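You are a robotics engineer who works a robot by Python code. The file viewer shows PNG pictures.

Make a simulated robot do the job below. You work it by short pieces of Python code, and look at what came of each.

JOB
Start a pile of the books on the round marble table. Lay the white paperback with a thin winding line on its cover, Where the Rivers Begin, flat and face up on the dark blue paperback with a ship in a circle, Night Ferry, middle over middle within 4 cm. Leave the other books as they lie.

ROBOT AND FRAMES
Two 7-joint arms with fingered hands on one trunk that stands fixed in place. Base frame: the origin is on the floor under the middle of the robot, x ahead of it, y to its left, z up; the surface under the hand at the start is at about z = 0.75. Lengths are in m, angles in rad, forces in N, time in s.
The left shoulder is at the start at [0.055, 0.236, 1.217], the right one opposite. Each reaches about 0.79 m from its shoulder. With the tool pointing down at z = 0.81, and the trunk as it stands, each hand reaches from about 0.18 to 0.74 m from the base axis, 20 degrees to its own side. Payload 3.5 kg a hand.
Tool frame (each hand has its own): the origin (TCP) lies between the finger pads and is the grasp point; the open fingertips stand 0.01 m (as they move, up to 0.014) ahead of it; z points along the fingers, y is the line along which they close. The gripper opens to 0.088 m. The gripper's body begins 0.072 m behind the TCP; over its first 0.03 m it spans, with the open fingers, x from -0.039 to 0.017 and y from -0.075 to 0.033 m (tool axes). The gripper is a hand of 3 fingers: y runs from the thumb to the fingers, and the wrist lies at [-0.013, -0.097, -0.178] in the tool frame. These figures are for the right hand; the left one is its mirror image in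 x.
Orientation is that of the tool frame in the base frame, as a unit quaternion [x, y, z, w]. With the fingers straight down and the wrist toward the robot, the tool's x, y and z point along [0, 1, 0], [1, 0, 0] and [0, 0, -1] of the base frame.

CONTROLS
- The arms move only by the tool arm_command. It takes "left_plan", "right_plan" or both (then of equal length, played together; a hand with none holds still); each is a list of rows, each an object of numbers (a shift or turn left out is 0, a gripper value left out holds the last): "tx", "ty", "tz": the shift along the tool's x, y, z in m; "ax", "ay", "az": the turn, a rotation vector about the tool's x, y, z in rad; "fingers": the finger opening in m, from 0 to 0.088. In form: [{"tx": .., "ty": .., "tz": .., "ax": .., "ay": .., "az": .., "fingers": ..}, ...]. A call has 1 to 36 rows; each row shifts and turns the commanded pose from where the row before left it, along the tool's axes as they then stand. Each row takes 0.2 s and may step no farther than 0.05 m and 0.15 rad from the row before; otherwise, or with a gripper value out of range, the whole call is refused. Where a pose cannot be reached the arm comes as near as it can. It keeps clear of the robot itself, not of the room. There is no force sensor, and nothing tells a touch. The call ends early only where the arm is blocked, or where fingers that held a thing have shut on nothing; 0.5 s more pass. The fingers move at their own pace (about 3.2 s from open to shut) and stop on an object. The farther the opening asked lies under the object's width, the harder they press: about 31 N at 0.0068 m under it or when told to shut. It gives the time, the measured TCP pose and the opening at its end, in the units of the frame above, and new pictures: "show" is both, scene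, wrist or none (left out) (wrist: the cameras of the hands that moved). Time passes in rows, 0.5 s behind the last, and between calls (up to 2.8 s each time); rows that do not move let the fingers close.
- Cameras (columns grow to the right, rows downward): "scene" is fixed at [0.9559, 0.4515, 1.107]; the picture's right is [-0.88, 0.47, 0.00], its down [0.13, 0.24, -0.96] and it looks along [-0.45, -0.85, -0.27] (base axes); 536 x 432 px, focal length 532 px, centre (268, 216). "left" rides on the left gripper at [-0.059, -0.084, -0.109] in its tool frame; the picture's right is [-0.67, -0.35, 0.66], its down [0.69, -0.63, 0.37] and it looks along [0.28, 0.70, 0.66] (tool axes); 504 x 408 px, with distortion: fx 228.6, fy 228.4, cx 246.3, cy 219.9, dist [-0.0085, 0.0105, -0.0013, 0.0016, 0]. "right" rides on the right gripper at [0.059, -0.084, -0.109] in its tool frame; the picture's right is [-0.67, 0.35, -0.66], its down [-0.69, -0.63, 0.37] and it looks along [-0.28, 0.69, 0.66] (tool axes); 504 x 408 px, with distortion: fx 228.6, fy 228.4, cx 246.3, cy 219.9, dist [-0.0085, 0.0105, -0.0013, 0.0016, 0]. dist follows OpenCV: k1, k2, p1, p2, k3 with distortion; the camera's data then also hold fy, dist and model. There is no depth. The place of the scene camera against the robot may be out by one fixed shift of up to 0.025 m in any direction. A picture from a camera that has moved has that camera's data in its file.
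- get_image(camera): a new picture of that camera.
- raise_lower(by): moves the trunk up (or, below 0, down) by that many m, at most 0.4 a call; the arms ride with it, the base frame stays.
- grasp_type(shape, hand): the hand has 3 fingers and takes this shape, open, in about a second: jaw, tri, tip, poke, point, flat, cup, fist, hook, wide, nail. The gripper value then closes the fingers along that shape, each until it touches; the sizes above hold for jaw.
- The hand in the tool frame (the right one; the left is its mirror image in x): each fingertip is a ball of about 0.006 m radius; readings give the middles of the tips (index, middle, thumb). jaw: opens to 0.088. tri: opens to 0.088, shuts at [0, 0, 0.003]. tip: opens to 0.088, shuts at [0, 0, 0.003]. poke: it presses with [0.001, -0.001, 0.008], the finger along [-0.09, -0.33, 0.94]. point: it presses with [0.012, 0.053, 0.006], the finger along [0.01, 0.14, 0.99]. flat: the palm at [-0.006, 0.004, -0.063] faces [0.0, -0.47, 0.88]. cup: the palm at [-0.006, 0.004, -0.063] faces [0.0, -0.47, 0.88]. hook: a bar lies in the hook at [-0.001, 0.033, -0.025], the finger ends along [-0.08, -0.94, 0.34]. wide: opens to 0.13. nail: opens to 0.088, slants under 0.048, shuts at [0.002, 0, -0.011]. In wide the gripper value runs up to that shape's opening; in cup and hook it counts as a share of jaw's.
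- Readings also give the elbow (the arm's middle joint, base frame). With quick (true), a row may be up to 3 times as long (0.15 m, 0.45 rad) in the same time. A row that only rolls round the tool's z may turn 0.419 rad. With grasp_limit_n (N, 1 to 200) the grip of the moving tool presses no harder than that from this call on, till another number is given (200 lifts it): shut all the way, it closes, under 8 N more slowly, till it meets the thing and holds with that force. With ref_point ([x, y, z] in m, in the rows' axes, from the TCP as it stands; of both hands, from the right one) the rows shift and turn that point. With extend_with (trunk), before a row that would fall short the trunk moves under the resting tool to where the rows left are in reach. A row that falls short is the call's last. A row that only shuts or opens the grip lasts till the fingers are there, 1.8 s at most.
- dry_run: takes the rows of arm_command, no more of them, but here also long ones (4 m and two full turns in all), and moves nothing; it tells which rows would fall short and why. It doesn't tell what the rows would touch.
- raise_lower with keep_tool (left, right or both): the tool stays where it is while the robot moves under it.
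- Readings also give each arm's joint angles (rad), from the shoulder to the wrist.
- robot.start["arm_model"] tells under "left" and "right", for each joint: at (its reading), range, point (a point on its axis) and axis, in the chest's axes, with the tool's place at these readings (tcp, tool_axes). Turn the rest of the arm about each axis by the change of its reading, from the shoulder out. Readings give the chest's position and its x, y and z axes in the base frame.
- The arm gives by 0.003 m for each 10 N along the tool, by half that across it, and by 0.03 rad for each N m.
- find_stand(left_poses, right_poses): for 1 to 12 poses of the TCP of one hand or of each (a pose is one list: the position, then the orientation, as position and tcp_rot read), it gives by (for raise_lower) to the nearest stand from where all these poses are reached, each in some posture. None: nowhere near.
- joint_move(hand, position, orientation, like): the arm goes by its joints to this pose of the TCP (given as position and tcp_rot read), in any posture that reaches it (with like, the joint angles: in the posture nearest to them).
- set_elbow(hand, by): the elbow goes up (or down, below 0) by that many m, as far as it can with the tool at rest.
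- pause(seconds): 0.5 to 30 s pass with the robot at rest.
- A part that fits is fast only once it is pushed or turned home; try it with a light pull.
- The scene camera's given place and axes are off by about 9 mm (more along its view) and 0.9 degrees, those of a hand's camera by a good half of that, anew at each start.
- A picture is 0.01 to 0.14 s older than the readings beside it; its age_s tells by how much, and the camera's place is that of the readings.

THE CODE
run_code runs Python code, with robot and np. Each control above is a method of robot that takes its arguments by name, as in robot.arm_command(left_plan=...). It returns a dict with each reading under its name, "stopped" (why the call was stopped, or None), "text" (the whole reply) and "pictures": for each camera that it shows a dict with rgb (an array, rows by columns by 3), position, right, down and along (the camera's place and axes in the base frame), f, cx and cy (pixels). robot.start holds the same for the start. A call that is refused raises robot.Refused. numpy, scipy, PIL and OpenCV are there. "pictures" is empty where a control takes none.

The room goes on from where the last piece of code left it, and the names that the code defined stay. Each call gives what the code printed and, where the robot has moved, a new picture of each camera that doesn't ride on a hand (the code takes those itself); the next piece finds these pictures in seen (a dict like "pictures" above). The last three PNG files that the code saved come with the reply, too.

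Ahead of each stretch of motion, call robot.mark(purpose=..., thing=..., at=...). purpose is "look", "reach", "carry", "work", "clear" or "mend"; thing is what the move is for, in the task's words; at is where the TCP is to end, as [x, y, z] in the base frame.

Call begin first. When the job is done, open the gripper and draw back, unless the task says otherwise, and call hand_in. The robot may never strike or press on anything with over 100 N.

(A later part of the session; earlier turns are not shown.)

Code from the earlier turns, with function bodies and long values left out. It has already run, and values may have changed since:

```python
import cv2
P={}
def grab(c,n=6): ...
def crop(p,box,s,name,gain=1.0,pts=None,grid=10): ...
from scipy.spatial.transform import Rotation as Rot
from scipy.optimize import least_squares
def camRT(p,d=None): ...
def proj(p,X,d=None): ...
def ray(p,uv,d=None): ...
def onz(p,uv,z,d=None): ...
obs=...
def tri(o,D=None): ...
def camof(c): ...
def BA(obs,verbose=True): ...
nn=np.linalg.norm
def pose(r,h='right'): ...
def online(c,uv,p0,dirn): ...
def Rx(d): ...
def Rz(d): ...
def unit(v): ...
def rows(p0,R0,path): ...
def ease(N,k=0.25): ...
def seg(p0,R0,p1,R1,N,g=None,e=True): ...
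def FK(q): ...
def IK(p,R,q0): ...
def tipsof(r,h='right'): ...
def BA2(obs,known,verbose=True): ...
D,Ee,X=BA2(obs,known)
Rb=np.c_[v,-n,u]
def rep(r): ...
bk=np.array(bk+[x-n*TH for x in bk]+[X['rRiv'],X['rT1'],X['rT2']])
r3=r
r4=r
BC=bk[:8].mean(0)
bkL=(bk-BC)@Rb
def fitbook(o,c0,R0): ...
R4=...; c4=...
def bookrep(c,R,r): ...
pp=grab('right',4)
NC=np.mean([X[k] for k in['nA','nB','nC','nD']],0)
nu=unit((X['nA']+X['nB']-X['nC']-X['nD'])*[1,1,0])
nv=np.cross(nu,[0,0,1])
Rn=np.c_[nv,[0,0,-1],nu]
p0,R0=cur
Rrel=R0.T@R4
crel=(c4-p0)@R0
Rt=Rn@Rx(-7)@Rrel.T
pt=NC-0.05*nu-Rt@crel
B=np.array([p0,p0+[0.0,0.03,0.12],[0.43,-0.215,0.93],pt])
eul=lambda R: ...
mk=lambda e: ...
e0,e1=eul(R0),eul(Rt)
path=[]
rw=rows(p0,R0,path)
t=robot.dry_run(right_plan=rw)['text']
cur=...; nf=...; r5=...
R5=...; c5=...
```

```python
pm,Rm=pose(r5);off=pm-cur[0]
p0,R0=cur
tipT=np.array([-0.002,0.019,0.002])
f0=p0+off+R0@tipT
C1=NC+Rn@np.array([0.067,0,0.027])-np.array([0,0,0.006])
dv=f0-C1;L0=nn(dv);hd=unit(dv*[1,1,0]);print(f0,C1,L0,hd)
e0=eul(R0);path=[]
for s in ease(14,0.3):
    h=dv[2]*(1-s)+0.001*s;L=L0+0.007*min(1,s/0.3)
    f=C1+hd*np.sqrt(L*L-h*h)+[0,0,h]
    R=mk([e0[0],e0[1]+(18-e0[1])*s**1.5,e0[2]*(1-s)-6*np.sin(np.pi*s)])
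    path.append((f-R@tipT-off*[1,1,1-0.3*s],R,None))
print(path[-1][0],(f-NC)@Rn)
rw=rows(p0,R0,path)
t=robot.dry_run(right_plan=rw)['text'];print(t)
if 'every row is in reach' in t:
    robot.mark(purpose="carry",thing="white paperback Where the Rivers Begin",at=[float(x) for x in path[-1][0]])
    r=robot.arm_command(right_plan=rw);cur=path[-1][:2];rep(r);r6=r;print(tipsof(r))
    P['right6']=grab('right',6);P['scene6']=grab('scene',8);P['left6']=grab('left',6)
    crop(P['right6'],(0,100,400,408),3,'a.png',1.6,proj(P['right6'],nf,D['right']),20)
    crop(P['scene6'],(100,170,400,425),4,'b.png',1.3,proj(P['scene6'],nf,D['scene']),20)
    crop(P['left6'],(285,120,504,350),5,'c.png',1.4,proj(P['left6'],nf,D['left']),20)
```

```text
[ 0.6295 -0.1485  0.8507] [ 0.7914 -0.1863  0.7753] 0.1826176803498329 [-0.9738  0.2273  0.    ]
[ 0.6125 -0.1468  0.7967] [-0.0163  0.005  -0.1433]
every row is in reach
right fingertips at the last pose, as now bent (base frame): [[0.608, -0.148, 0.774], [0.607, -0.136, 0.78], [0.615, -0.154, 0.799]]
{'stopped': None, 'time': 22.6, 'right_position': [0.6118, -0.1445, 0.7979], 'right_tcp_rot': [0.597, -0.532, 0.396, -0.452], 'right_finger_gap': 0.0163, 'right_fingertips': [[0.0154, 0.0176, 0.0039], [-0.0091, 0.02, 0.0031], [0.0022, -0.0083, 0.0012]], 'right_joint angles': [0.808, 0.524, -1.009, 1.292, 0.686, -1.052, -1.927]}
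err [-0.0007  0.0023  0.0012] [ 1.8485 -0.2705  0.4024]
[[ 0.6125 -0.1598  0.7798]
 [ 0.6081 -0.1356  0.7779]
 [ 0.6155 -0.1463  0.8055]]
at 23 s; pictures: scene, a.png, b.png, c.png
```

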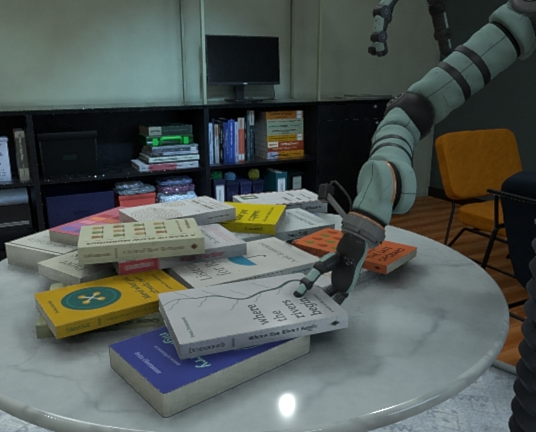

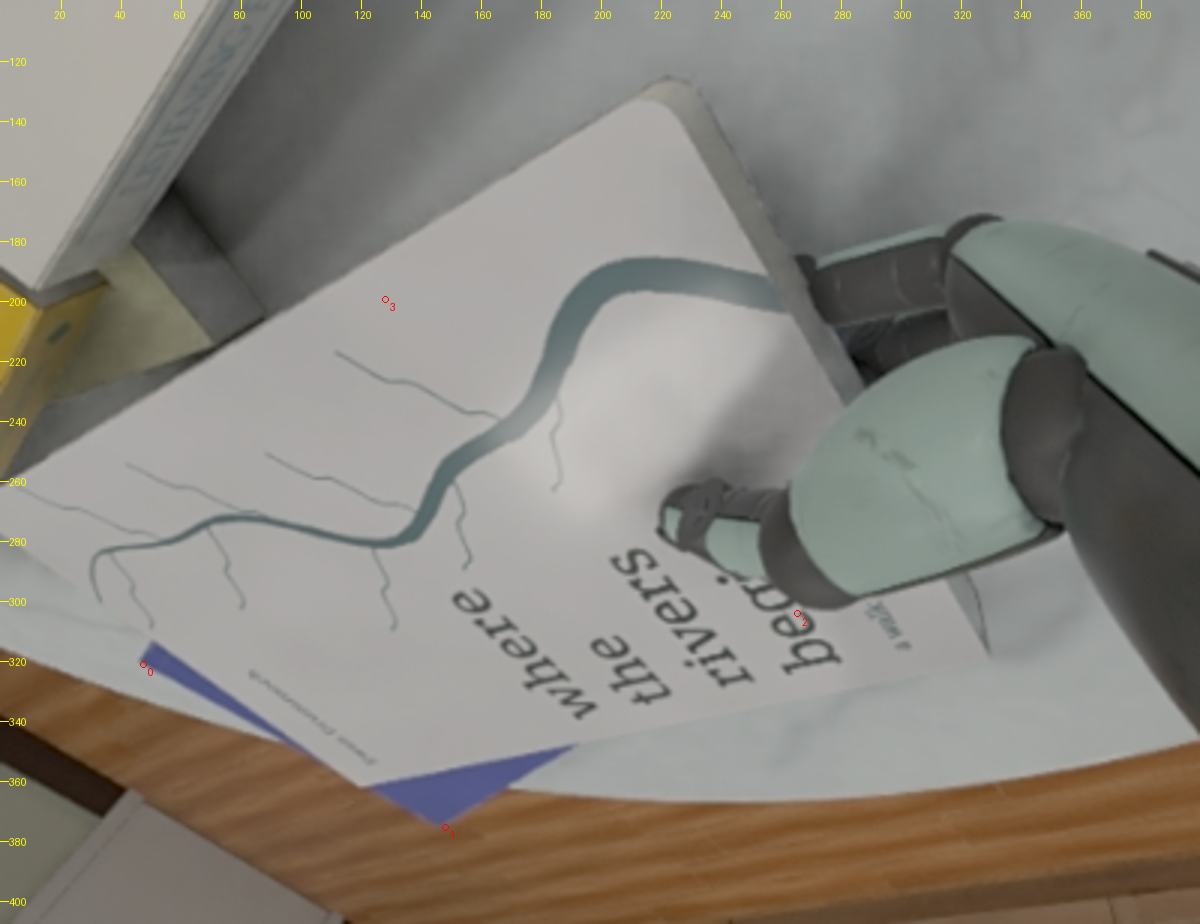

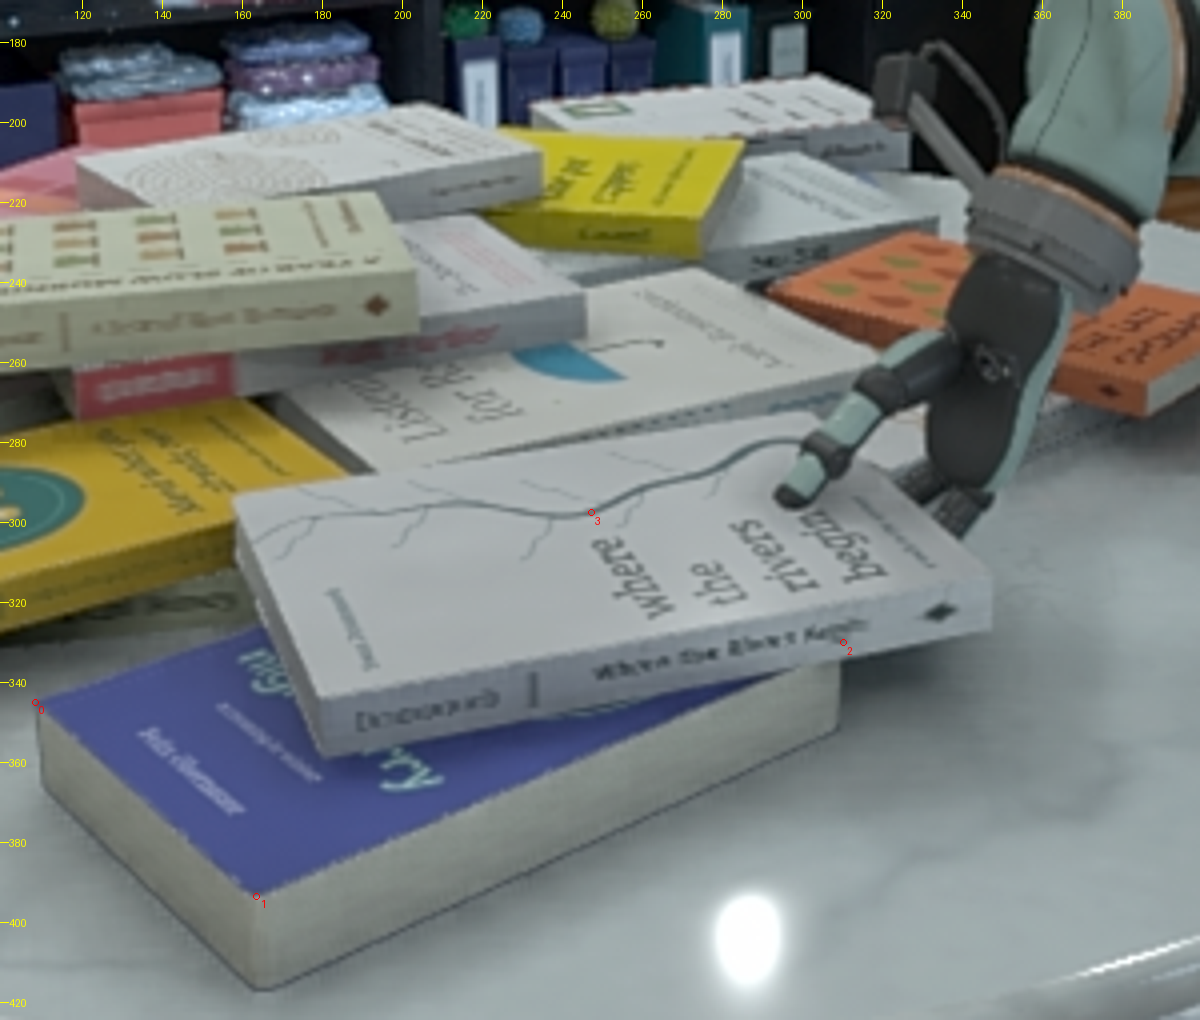

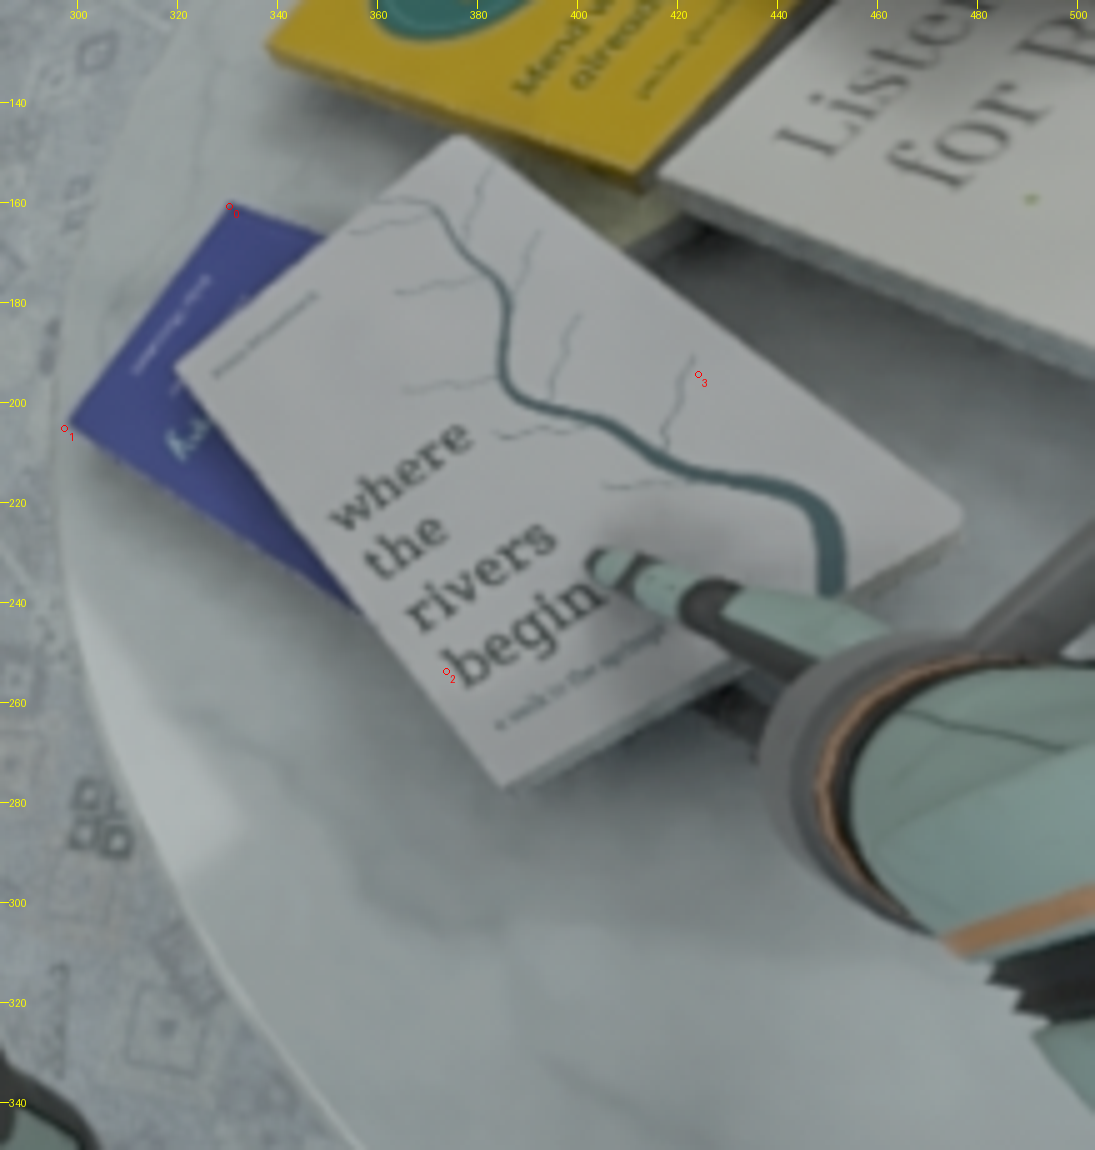

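```python
c6,R6=fitbook({'scene6':{0:(347.5,312.8),4:(347.3,327),2:(179.3,344),6:(180.3,359.3),3:(156.8,293.3)},
'right6':{0:(330.2,318.5),1:(219.5,128.8),2:(120.2,362.2),8:(259.5,198.2),9:(111.2,216.8)},
'left6':{0:(385.1,276.9),1:(478.5,223.7),2:(319.1,193.1),3:(376.3,145.1),8:(450.9,238.1),9:(423.3,190.5)}},np.array([.69,-.16,.8]),Rb)
bookrep(c6,R6,r6);print(eul(R6),eul(cur[1]),eul(pose(r6)[1]))
print('in NF frame',(c6-NC)@Rn,'\n',(c6+bkL[:8]@R6.T-NC)@Rn)
print('y4',onz(P['left6'],(412,154.2),0.7906,D['left']),X['y4'])
print('y1',onz(P['left6'],(337.1,128.9),0.7906,D['left']),X['y1'])
```

```text
res [ 0.  -0.1 -0.7 -0.9 -0.4 -0.1 -0.8 -0.6  0.9 -0.3  1.  -0.6 -0.1  0.7  0.3 -0.6 -0.2 -0.6  0.6  0.1  0.3  0.2 -0.4 -0.8  0.5  0.2 -0.1  1.1 -0.4
  0.2 -0.4  0.2]
centre [ 0.6854 -0.1558  0.7942] 
axes [[-0.1023 -0.9938  0.0435]
 [-0.0047 -0.0432 -0.9991]
 [ 0.9947 -0.1024 -0.0002]] 
corners [[ 0.5823 -0.0733  0.8004]
 [ 0.5691 -0.2148  0.8078]
 [ 0.8035 -0.096   0.8008]
 [ 0.7869 -0.2372  0.8067]
 [ 0.5822 -0.0741  0.7808]
 [ 0.569  -0.2156  0.7882]
 [ 0.8034 -0.0969  0.7812]
 [ 0.7868 -0.2381  0.7872]]
in tool [ 0.0201 -0.0165  0.0699] [15.8406 13.1426 -1.1157] 
tips in book [[ 0.0108  0.0149 -0.0721]
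 [-0.0128  0.0157 -0.0789]
 [-0.0017 -0.0114 -0.0705]]
[-5.8764  0.0126 -2.4911] [ 6.7984 18.     -0.    ] [ 7.0733 16.1504  0.4831]
in NF frame [ 0.0135 -0.0129 -0.0695] 
 [[-0.0899 -0.0191 -0.1516]
 [ 0.045  -0.0265 -0.1961]
 [-0.0183 -0.0195  0.0589]
 [ 0.1156 -0.0254  0.0111]
 [-0.0891  0.0005 -0.1519]
 [ 0.0459 -0.0069 -0.1964]
 [-0.0175  0.      0.0587]
 [ 0.1164 -0.0059  0.0109]]
y4 [ 0.7295 -0.2618  0.7906] [ 0.7375 -0.2304  0.7907]
y1 [ 0.9231 -0.2354  0.7906] [ 0.932  -0.2332  0.7906]
at 23 s; pictures: none, as the robot has not moved
```

```python
from scipy.optimize import minimize
def r2d(t):return np.array([[np.cos(t),-np.sin(t)],[np.sin(t),np.cos(t)]])
NFp=np.array([[-1,-1],[1,-1],[1,1],[-1,1]])*[.0668,.108];BKp=np.array([[-1,-1],[1,-1],[1,1],[-1,1]])*[.0711,.1103]
def simpush(c,th,d,way,shrink=1.0):
    c=np.array(c,float);loc=np.array([d,-.1103]);angs=[]
    for tgt in way:
        _,poly=cv2.intersectConvexConvex((NFp*1000).astype(np.float32),((c+BKp@r2d(th).T)*1000).astype(np.float32));q=poly[:,0]/1000.-c
        A=np.c_[np.ones(len(q)),q].T;N=np.clip(np.linalg.pinv(A)@[1,0,0],0,None);q=q*shrink
        rc=r2d(th)@loc;dp=tgt-(c+rc);perp=lambda x:np.stack([-x[...,1],x[...,0]],-1)
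        ws=np.linspace(-.06,.06,1201);V=dp+ws[:,None,None]*perp(q-rc);k=np.argmin(nn(V,axis=2)@N)
        F=(V[k]/nn(V[k],axis=1)[:,None]*N[:,None]).sum(0)@r2d(th);angs.append(np.degrees(np.arctan2(F[0],F[1])))
        th+=ws[k];c=tgt-r2d(th)@loc
    return c,np.degrees(th),np.round(angs[::6])
cc=np.array([.0135,-.0695]);th=np.radians(-18.8)
for d in(.02,.03,.04,.05,.06):
    s0=cc+r2d(th)@[d,-.1103];s1=np.array([d,-.1103])
    for sh in(1,.7): print(d,s0,s1-s0,simpush(cc,th,d,[s0+(s1-s0)*s for s in np.linspace(0,1,31)[1:]],sh))
```

```text
0.02 [-0.0031 -0.1804] [0.0231 0.0701] (array([0.027 , 0.0016]), np.float64(-13.838185494167046), array([-8., -7., -6., -5., -4.]))
0.02 [-0.0031 -0.1804] [0.0231 0.0701] (array([0.0243, 0.0017]), np.float64(-12.451627629950485), array([-9., -8., -8., -7., -6.]))
0.03 [ 0.0064 -0.1836] [0.0236 0.0733] (array([0.0221, 0.0037]), np.float64(-11.254145838127037), array([-12., -10.,  -9.,  -7.,  -6.]))
0.03 [ 0.0064 -0.1836] [0.0236 0.0733] (array([0.0178, 0.0034]), np.float64(-9.094094950483859), array([-13., -12., -11., -10.,  -9.]))
0.04 [ 0.0158 -0.1868] [0.0242 0.0765] (array([0.0167, 0.0047]), np.float64(-8.486759687645174), array([-16., -14., -12., -10.,  -7.]))
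0.04 [ 0.0158 -0.1868] [0.0242 0.0765] (array([0.011 , 0.0034]), np.float64(-5.633429867893697), array([-18., -17., -15., -14., -12.]))
0.05 [ 0.0253 -0.19  ] [0.0247 0.0797] (array([0.011 , 0.0044]), np.float64(-5.621970711991082), array([-20., -17., -15., -12.,  -9.]))
0.05 [ 0.0253 -0.19  ] [0.0247 0.0797] (array([0.0043, 0.0019]), np.float64(-2.230060564816606), array([-22., -21., -19., -17., -15.]))
0.06 [ 0.0348 -0.1933] [0.0252 0.083 ] (array([0.0053, 0.0027]), np.float64(-2.699885956823874), array([-24., -21., -18., -15., -11.]))
0.06 [ 0.0348 -0.1933] [0.0252 0.083 ] (array([-0.0006, -0.0003]), np.float64(0.33106077941817874), array([-26., -25., -23., -20., -17.]))
at 23 s; pictures: none, as the robot has not moved
```

```python
pm,Rm=pose(r6);p0,R0=cur
off=np.array([-0.0007,0.0015,-0.0005])
bu=unit(R6[:,2]*[1,1,0]);bv=np.cross(bu,[0,0,1])
Rp=mk([7,22,0]);idx=np.array([0.005,0.0228,0.0034])
fi=c6+bv*0.056+bu*(-0.1103-0.006-0.012);fi[2]=0.792
pp=fi-Rp@idx-off;print(pp,(pp-p0)@np.c_[bv,bu,[0,0,1]])
dl=(pp-p0)@np.c_[bv,bu,[0,0,1]]
wp=[(0,0,-0.001,0),(0,0,-0.002,0),(0,0,-0.003,0),(0,0,-0.003,0),(0,-0.001,-0.003,0),(0.001,-0.007,-0.003,0),(0.003,-0.018,-0.003,0),(0.007,-0.031,-0.003,0),(0.013,-0.043,-0.003,.1),(0.021,-0.053,-0.002,.3),(0.031,-0.058,0.005,.6),(0.041,-0.057,0.014,.85),(dl[0]-0.002,dl[1]-0.002,dl[2]-0.001,1),(dl[0],dl[1],dl[2],1)]
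path=[(p0+a_*bv+b_*bu+[0,0,z_],mk([6.8+.2*k,18+4*k,0]),0.034) for a_,b_,z_,k in wp]
robot.mark(purpose="clear",thing="white paperback Where the Rivers Begin",at=[float(x) for x in pp])
rw=rows(p0,R0,path)
rw=[dict(fingers=0.034)]+rows(p0,R0,path[4:])
r=robot.arm_command(right_plan=rw);cur=path[-1][:2];rep(r);r7=r;print(tipsof(r))
P['right7']=grab('right',6);P['scene7']=grab('scene',8);P['left7']=grab('left',6)
pts=np.r_[c6+bkL@R6.T,nf,tipsof(r)]
crop(P['right7'],(0,100,400,408),3,'a.png',1.6,proj(P['right7'],pts,D['right']),20)
crop(P['scene7'],(100,170,400,425),4,'b.png',1.3,proj(P['scene7'],pts,D['scene']),20)
crop(P['left7'],(285,120,504,350),5,'c.png',1.4,proj(P['left7'],pts,D['left']),20)
```

```text
[ 0.5575 -0.1942  0.8149] [ 0.0528 -0.0499  0.0182]
{'stopped': None, 'time': 26.1, 'right_position': [0.5575, -0.1933, 0.8151], 'right_tcp_rot': [0.619, -0.548, 0.375, -0.42], 'right_finger_gap': 0.0346, 'right_fingertips': [[0.0042, 0.0225, 0.0037], [-0.0088, 0.0236, 0.0035], [0.0003, -0.024, 0.002]], 'right_joint angles': [0.703, 0.726, -0.96, 1.614, 0.836, -1.25, -1.878]}
err [0.     0.0009 0.0002] [ 0.5143  0.26   -0.1386]
[[ 0.5532 -0.1981  0.7928]
 [ 0.5511 -0.1853  0.7918]
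 [ 0.5681 -0.1923  0.8367]]
at 26 s; pictures: scene, a.png, b.png, c.png
```

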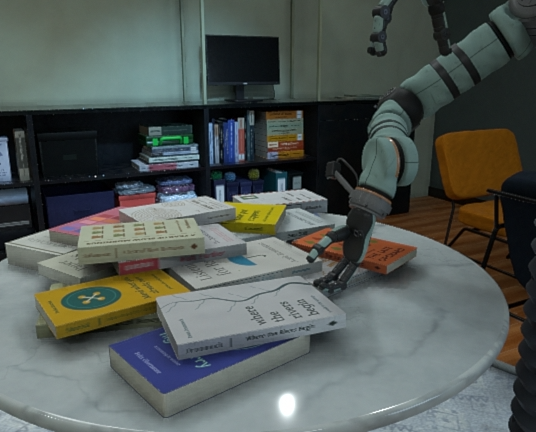

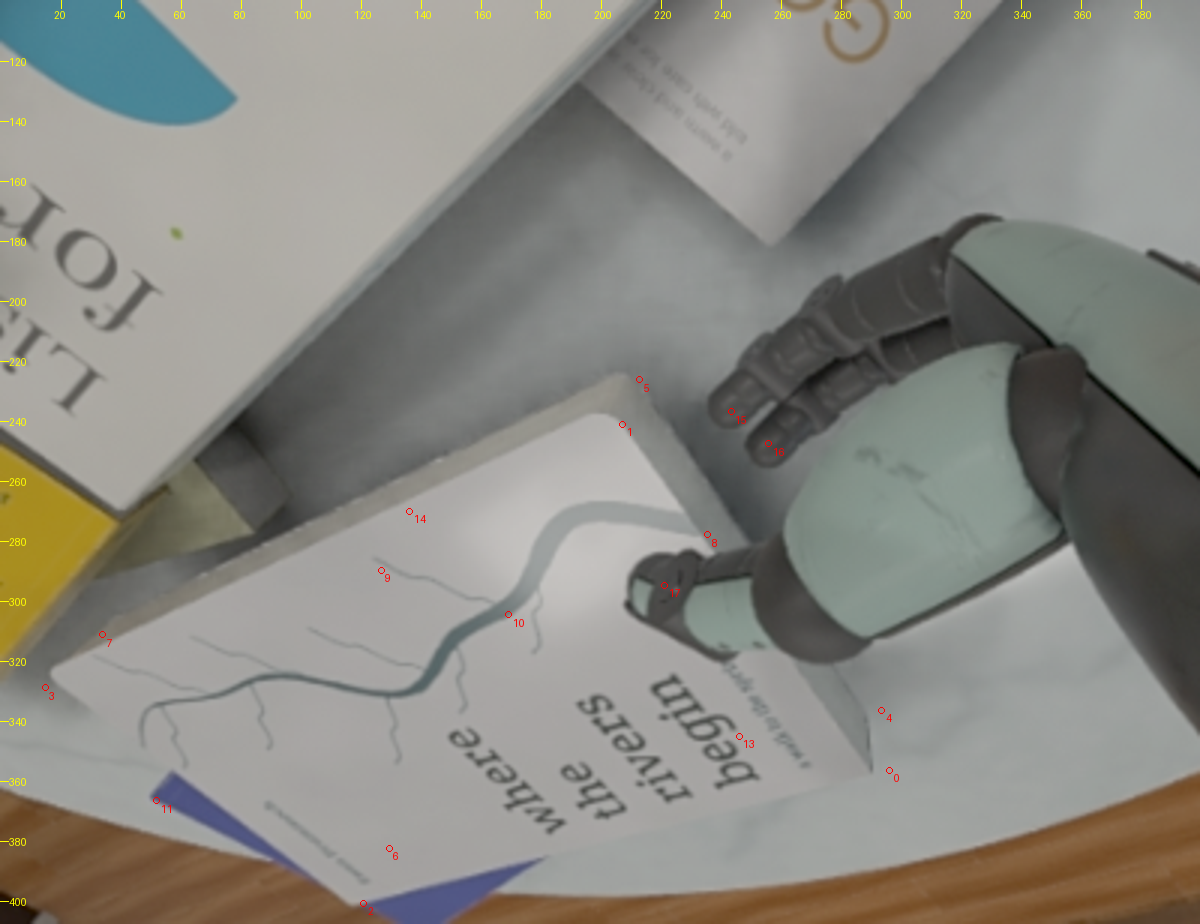

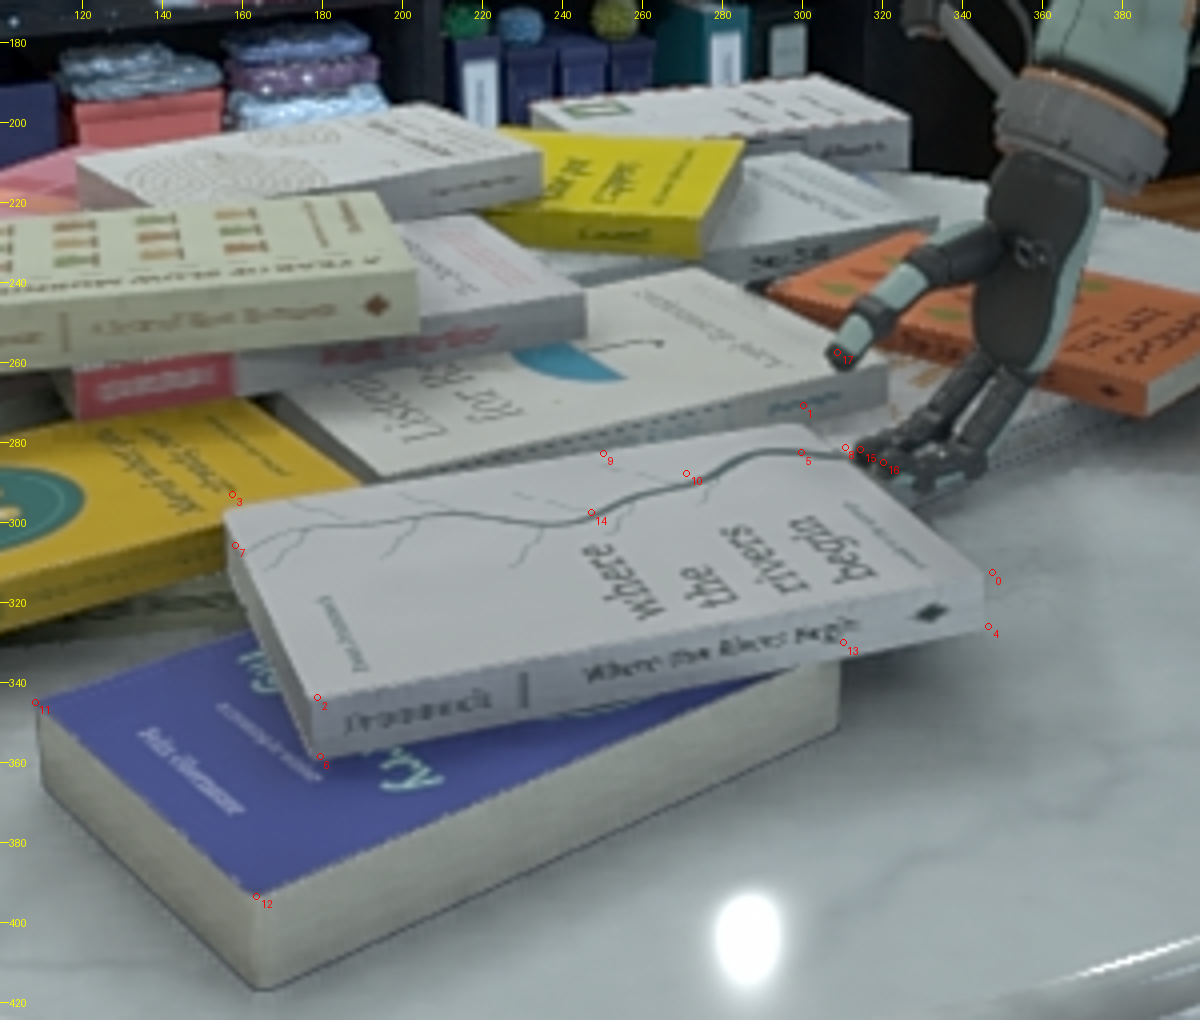

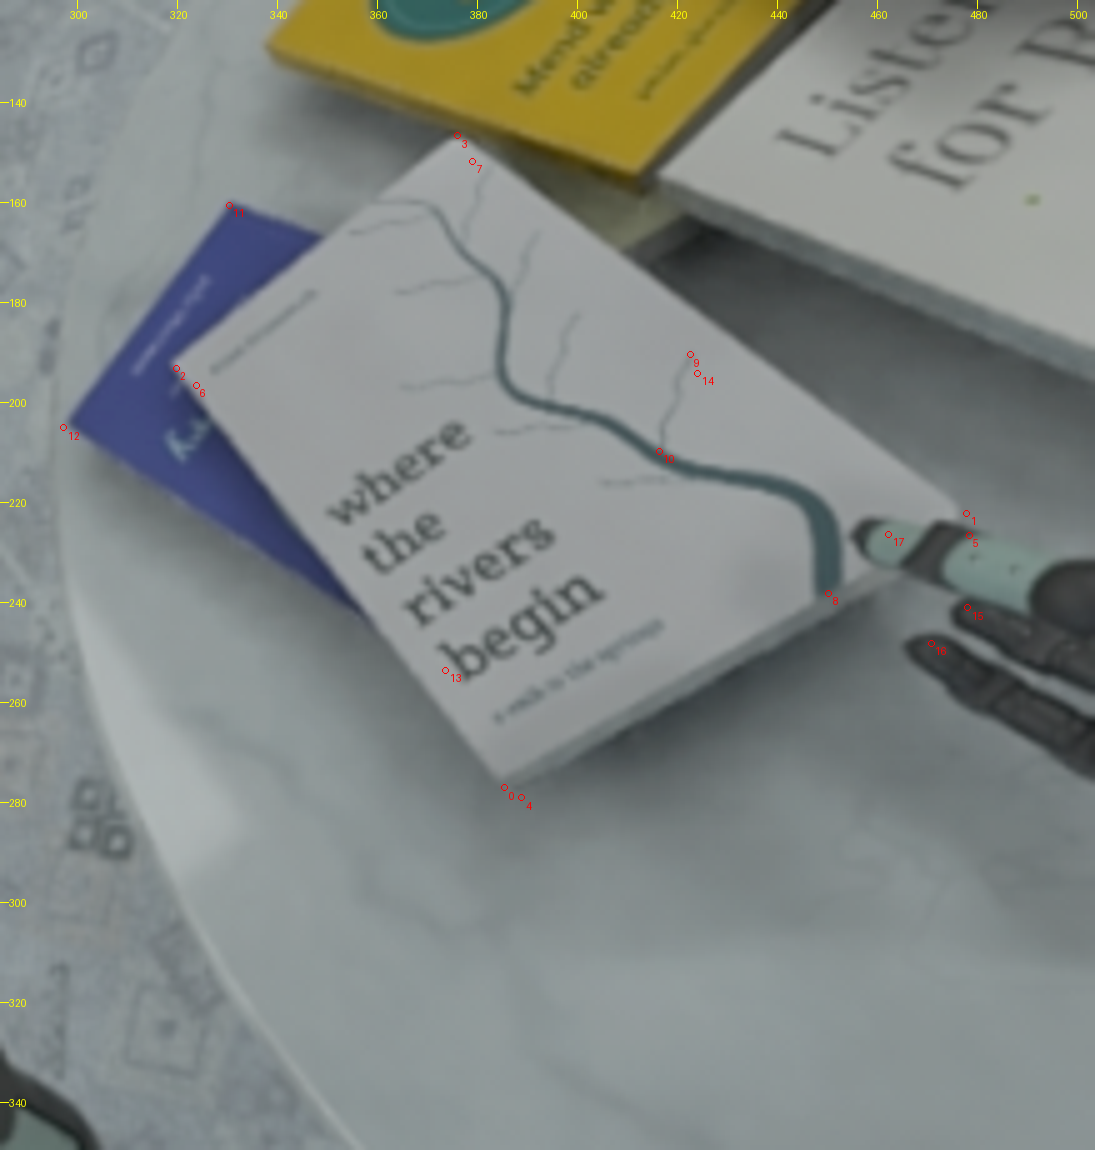

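```python
p0,R0=cur;i0=tipsof(r7)[0];idx=R0.T@(i0-p0)
i1=i0+bu*0.014;i1[2]=0.792
i2=NC+nv*0.052+nu*(-0.1103-0.006);i2[2]=0.792
Lp=nn(i2-i1);print(Lp)
path=[]
for s in ease(7,0.3):
    l=s*(0.014+0.04)
    k=max(0,(l-0.014)/Lp)
    f=i0+(i1-i0)*l/0.014 if l<0.014 else i1+(i2-i1)*k
    R=mk([7+9*k,22,0]);path.append((f-R@idx,R,None))
robot.mark(purpose="work",thing="white paperback Where the Rivers Begin",at=[float(x) for x in path[-1][0]])
r=robot.arm_command(right_plan=rows(p0,R0,path));cur=path[-1][:2];rep(r);r8=r;print(tipsof(r))
P['scene8']=grab('scene',8);P['left8']=grab('left',6)
pts=np.r_[nf,tipsof(r)]
crop(P['scene8'],(100,170,400,425),4,'b.png',1.3,proj(P['scene8'],pts,D['scene']),20)
crop(P['left8'],(285,120,504,350),5,'c.png',1.4,proj(P['left8'],pts,D['left']),20)
```

```text
0.08135151891789488
{'stopped': None, 'time': 27.9, 'right_position': [0.6095, -0.1957, 0.8136], 'right_tcp_rot': [0.641, -0.523, 0.358, -0.434], 'right_finger_gap': 0.0337, 'right_fingertips': [[0.0042, 0.0225, 0.0037], [-0.0088, 0.0236, 0.0035], [0.0003, -0.024, 0.002]], 'right_joint angles': [0.82, 0.682, -0.981, 1.368, 0.946, -1.08, -2.145]}
err [-0.0015  0.0017 -0.0005] [ 0.4351  0.1455 -0.2496]
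[[ 0.6056 -0.2009  0.7913]
 [ 0.6025 -0.1883  0.7903]
 [ 0.62   -0.1938  0.8352]]
at 28 s; pictures: scene, b.png, c.png
```

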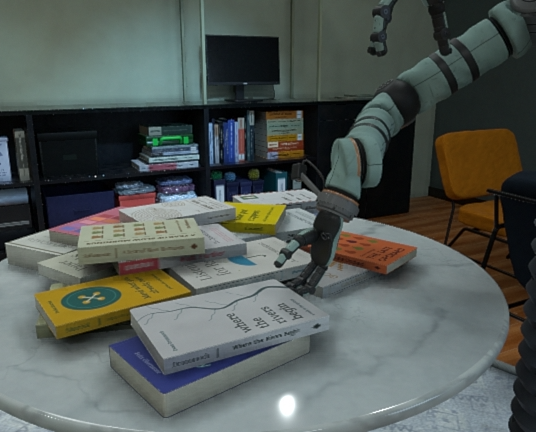

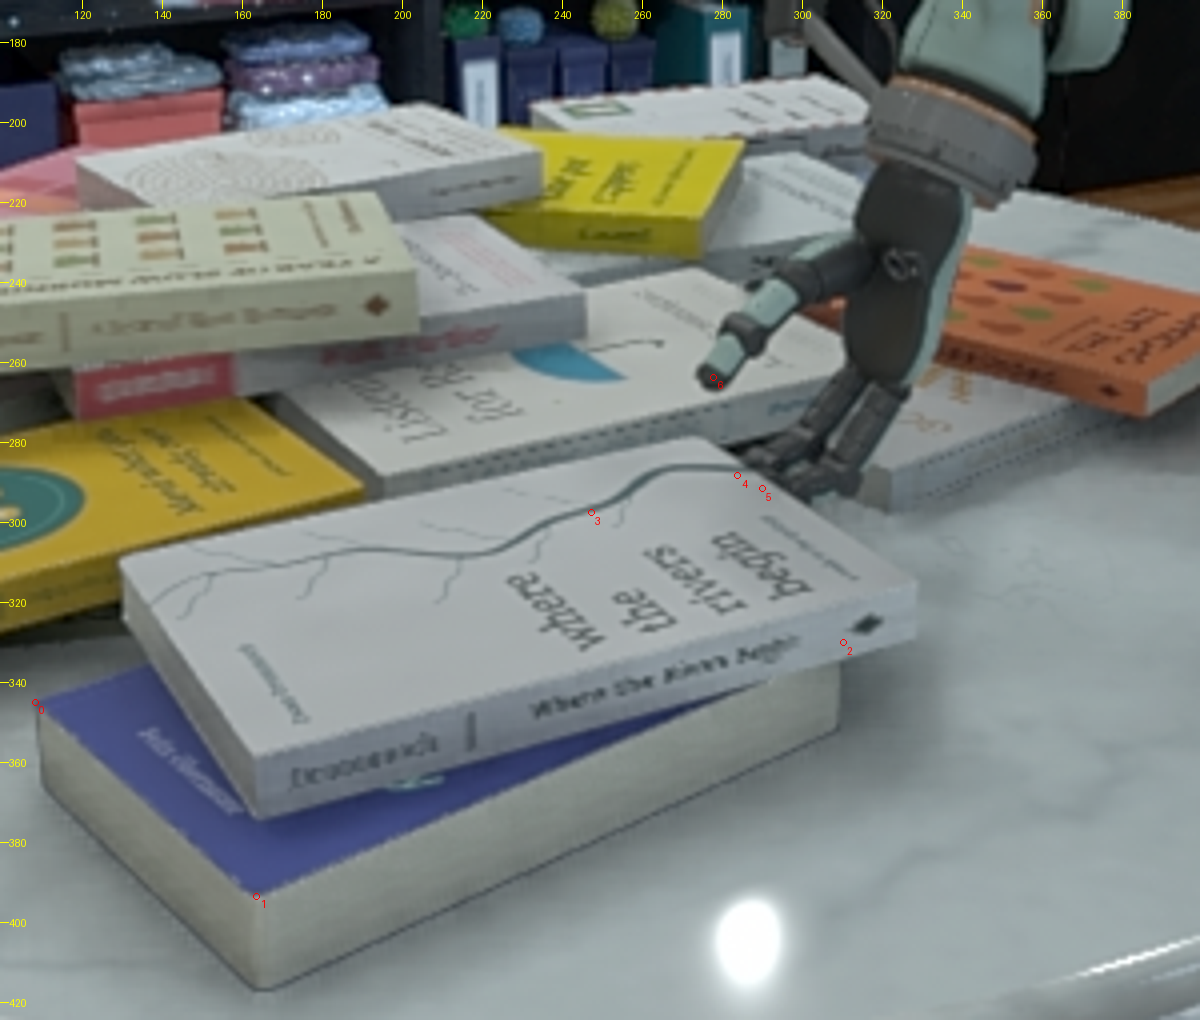

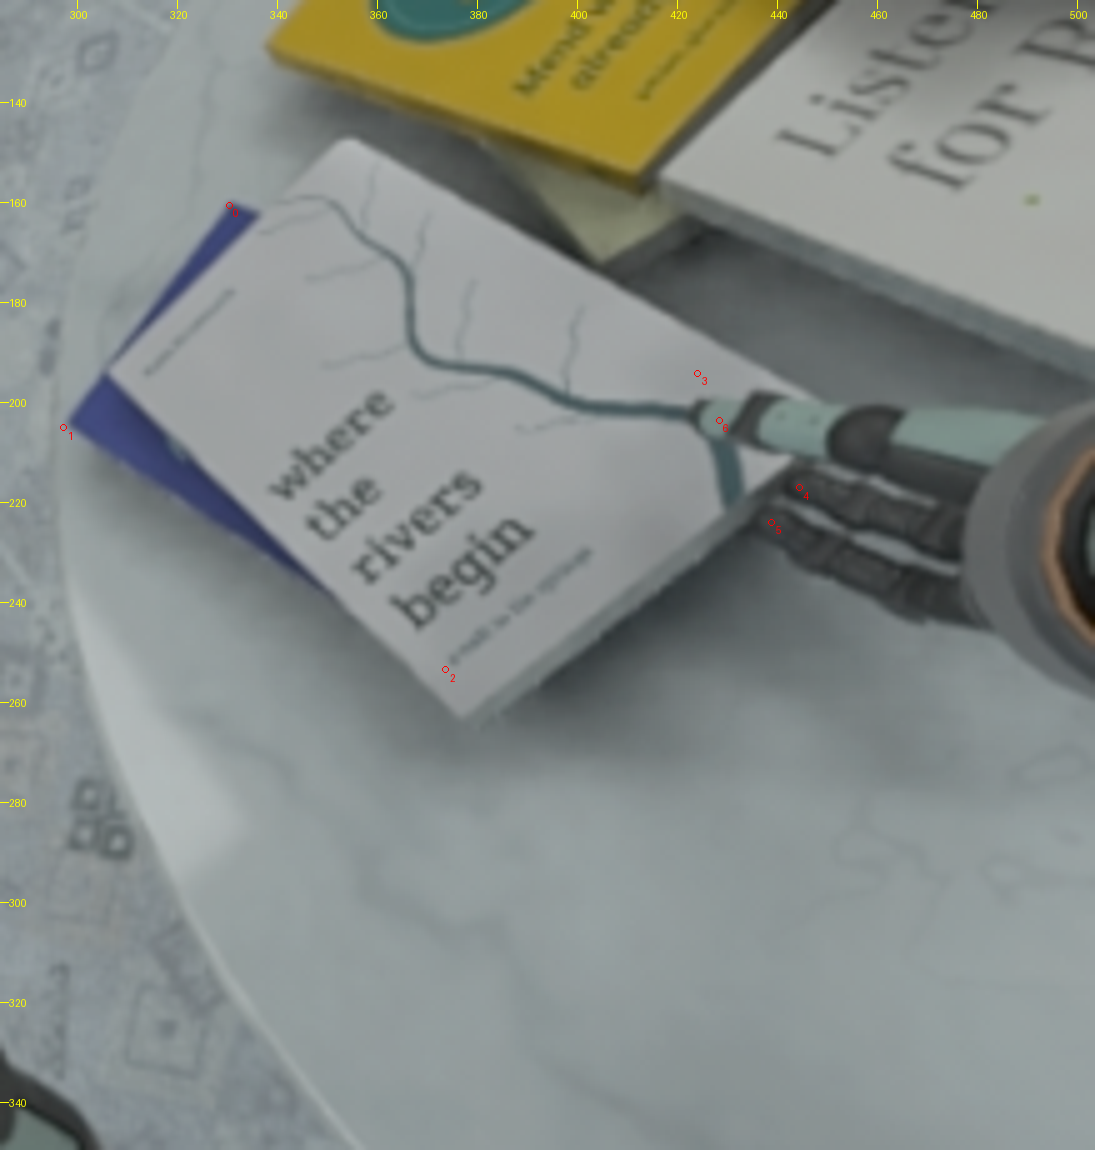

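```python
sc=lambda x,y:(100+x/4-.5,170+y/4-.5);lf=lambda x,y:(285+x/5-.5,120+y/5-.5)
c8,R8=fitbook({'scene8':{0:sc(917,579),2:sc(254,757),6:sc(259,820),3:sc(115,559)},'left8':{0:lf(463,719),2:lf(106,374),3:lf(347,134)}},c6,R6)
print((c8-NC)@Rn,eul(R8),(tipsof(r8)-c8)@R8)
p0,R0=cur;R1=mk([16,22,0]);p1=i2-R1@idx+nu*0.001
path=seg(p0,R0,p1,R1,6)
pe=p1-nu*0.12+[0,0,0.10]
B=np.array([p1,p1-nu*0.07+[0,0,0.005],pe])
path2=[((1-s)**2*B[0]+2*s*(1-s)*B[1]+s*s*B[2],R1,0.088 if s>0.25 else None) for s in ease(10,0.3)]
t=robot.dry_run(right_plan=rows(p0,R0,path+path2))['text'];print(t)
if 'every row is in reach' in t:
    robot.mark(purpose="work",thing="white paperback Where the Rivers Begin",at=[float(x) for x in p1])
    r=robot.arm_command(right_plan=rows(p0,R0,path));cur=path[-1][:2];rep(r)
    if r['stopped'] is None:
        robot.mark(purpose="clear",thing="white paperback Where the Rivers Begin",at=[float(x) for x in pe])
        r=robot.arm_command(right_plan=rows(p1,R1,path2));cur=path2[-1][:2];rep(r)
    r9=r
    P['scene9']=grab('scene',8);P['left9']=grab('left',6);P['right9']=grab('right',6)
    crop(P['right9'],(0,0,504,408),2,'a.png',1.4,proj(P['right9'],nf,D['right']),20)
    crop(P['scene9'],(0,170,430,432),3,'b.png',1.3,proj(P['scene9'],np.array([X[k] for k in X if k[0]!='r']),D['scene']),20)
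    crop(P['left9'],(270,70,504,290),5,'c.png',1.4,proj(P['left9'],nf,D['left']),20)
```

```text
res [-0.2 -0.   0.  -0.  -0.3  0.1  0.7 -0.1  0.2 -0.4  0.1 -0.  -0.7  0.8]
[ 0.0131 -0.0107 -0.033 ] [ 2.0956  0.0747 -0.4014] [[ 0.0494  0.0012 -0.1172]
 [ 0.0367  0.0021 -0.1199]
 [ 0.0431 -0.0428 -0.1026]]
every row is in reach
right fingertips at the last pose, as now bent (base frame): [[0.53, -0.231, 0.891], [0.527, -0.217, 0.89], [0.546, -0.221, 0.934]]
{'stopped': None, 'time': 29.4, 'right_position': [0.6515, -0.1974, 0.8116], 'right_tcp_rot': [0.661, -0.499, 0.338, -0.446], 'right_finger_gap': 0.0336, 'right_fingertips': [[0.0042, 0.0225, 0.0037], [-0.0088, 0.0236, 0.0035], [0.0003, -0.024, 0.002]], 'right_joint angles': [0.918, 0.614, -0.997, 1.115, 1.093, -0.951, -2.445]}
err [-0.0015  0.0016 -0.0025] [ 0.0926  0.1915 -0.0297]
{'stopped': None, 'time': 31.9, 'right_position': [0.5347, -0.2249, 0.9126], 'right_tcp_rot': [0.66, -0.499, 0.34, -0.447], 'right_finger_gap': 0.0825, 'right_fingertips': [[0.005, 0.0487, 0.0023], [-0.0089, 0.0497, 0.0035], [0.0001, -0.0503, 0.0012]], 'right_joint angles': [0.763, 1.037, -0.908, 1.929, 1.141, -1.295, -2.0]}
err [-0.0013  0.0009 -0.0015] [ 0.334   0.3245 -0.0363]
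at 32 s; pictures: scene, a.png, b.png, c.png
```

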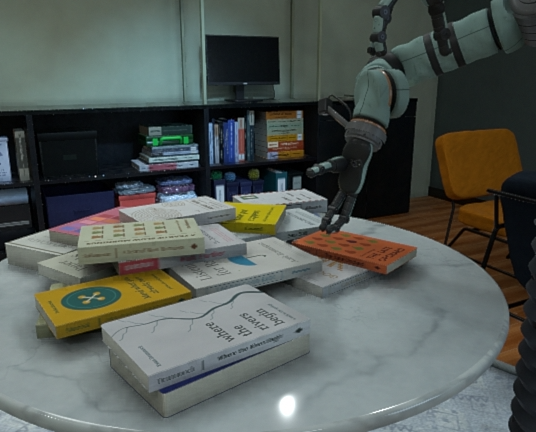

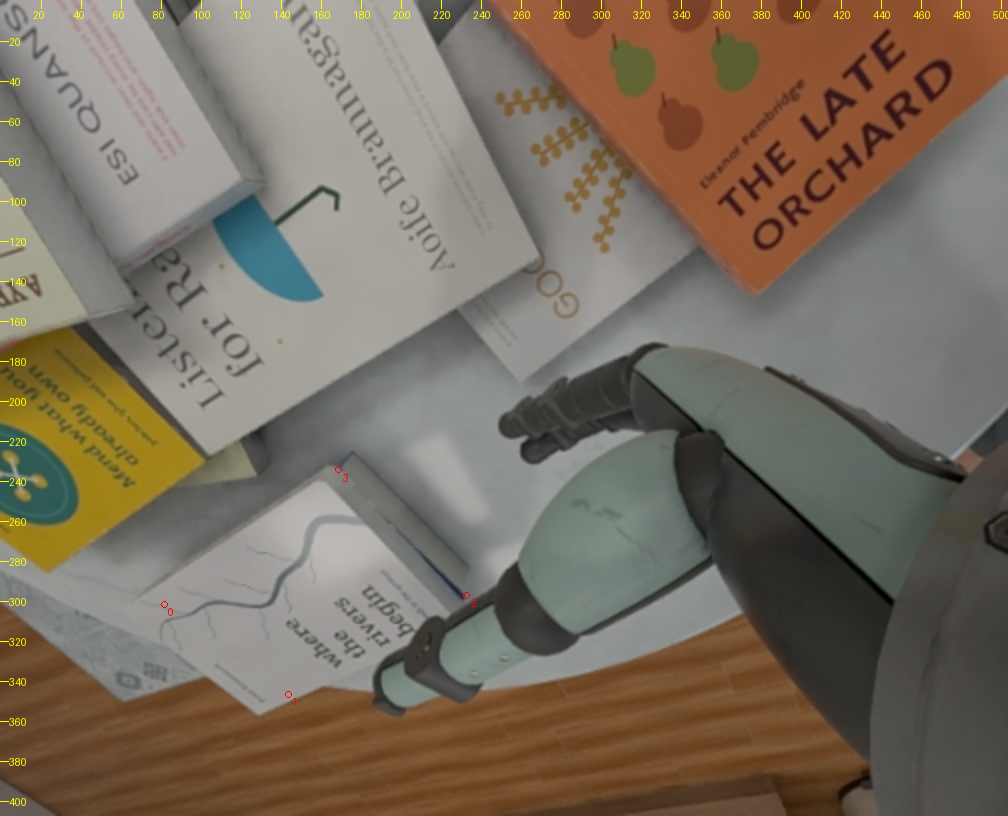

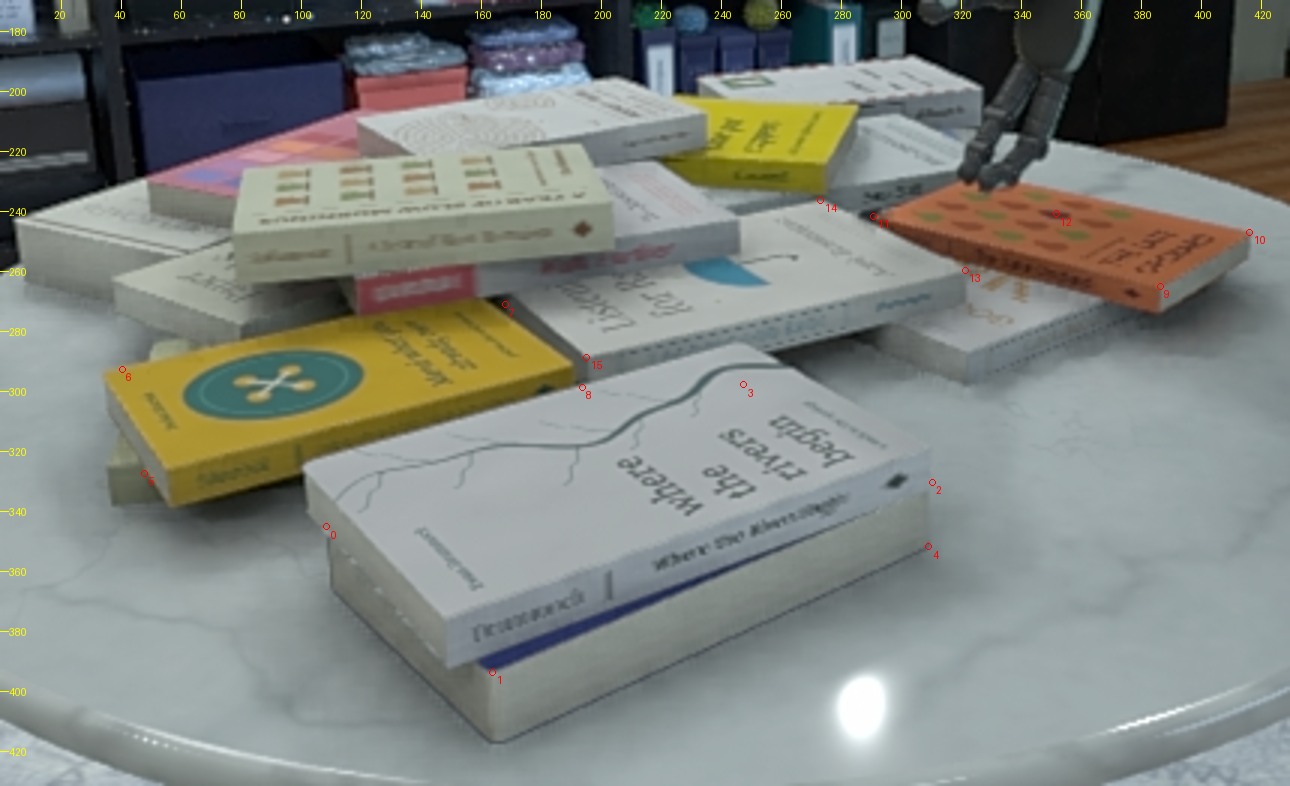

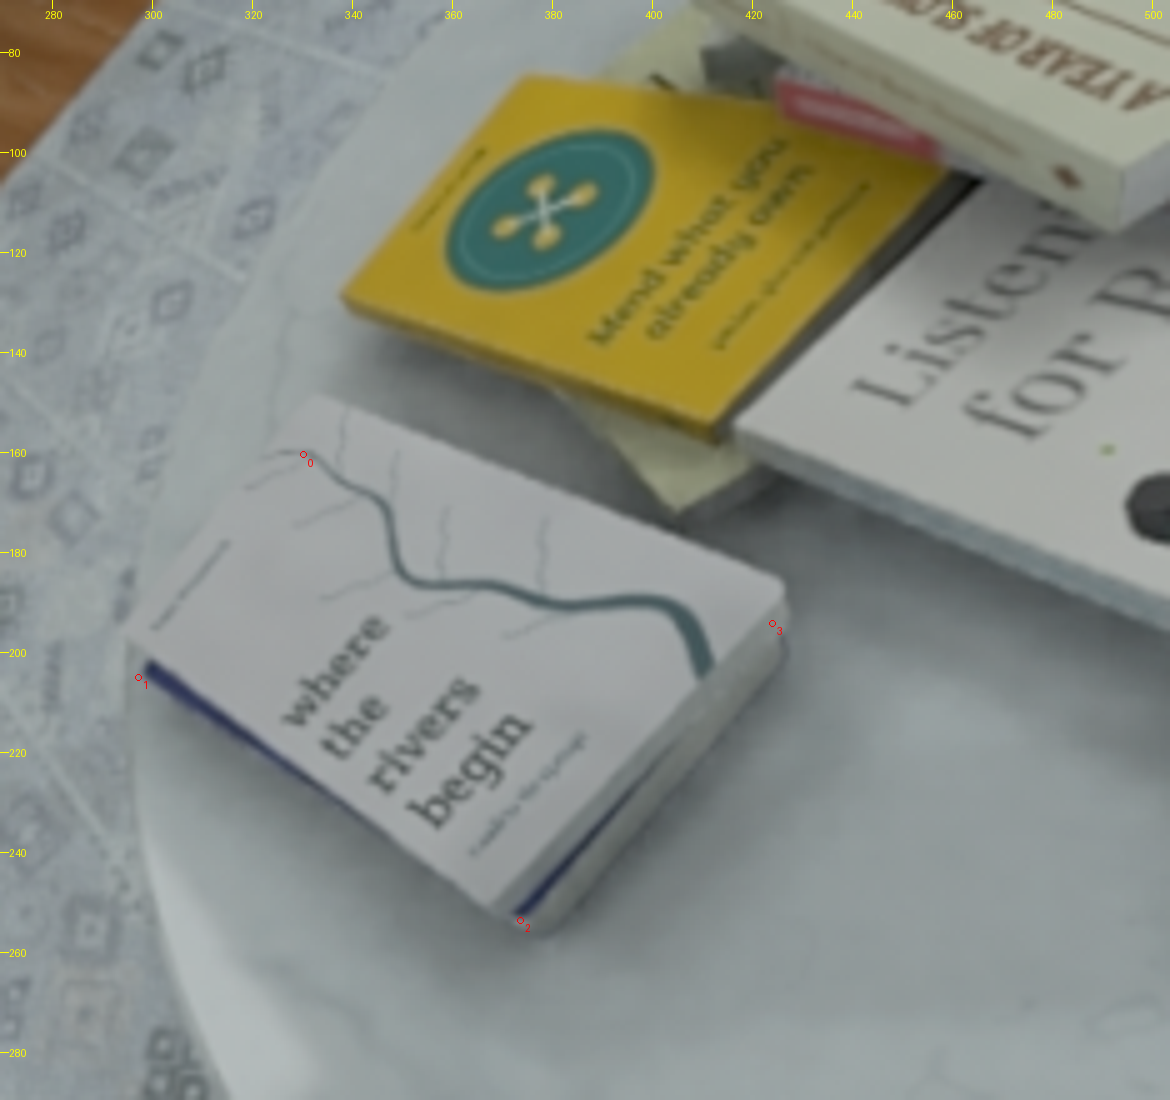

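```python
sc=lambda x,y:(x/3-.5,170+y/3-.5);lf=lambda x,y:(270+x/5-.5,70+y/5-.5)
c9,R9=fitbook({'scene9':{0:sc(931,445),2:sc(444,619),6:sc(448,668),3:sc(299,465),1:sc(740,341)},'left9':{0:lf(490,906),2:lf(120,627),3:lf(315,390),1:lf(788,580)}},c8,R8)
print('offset',((c9-NC)@Rn),nn((c9-NC)[:2]),eul(R9))
new=np.array([onz(P['left9'],lf(*q),0.7906,D['left']) for q in[(339,296),(524,72),(949,172),(713,422)]])
old=np.array([onz(P['left'],obs[k]['left'],0.7906,D['left']) for k in['y1','y2','y3','y4']])
ang=lambda Q:np.degrees(np.arctan2(*(Q[0]-Q[3])[1::-1]))
print('yellow shift',nn(new.mean(0)-old.mean(0)),nn(new-old,axis=1),ang(new)-ang(old))
```

```text
res [-0.1  0.1 -0.1 -0.2 -0.3  0.   1.3  0.  -0.6 -0.3  0.2 -0.2  0.   0.6 -0.   0.8 -0.3  0.3]
offset [ 0.0095 -0.01    0.0029] 0.009941441120455165 [ 9.2058  0.052  -0.2049]
yellow shift 0.011981335881387884 [0.0089 0.0124 0.0139 0.0319] 8.592978145161801
at 32 s; pictures: none, as the robot has not moved
```

Request:
hand_in()

```text
Handed in.
```

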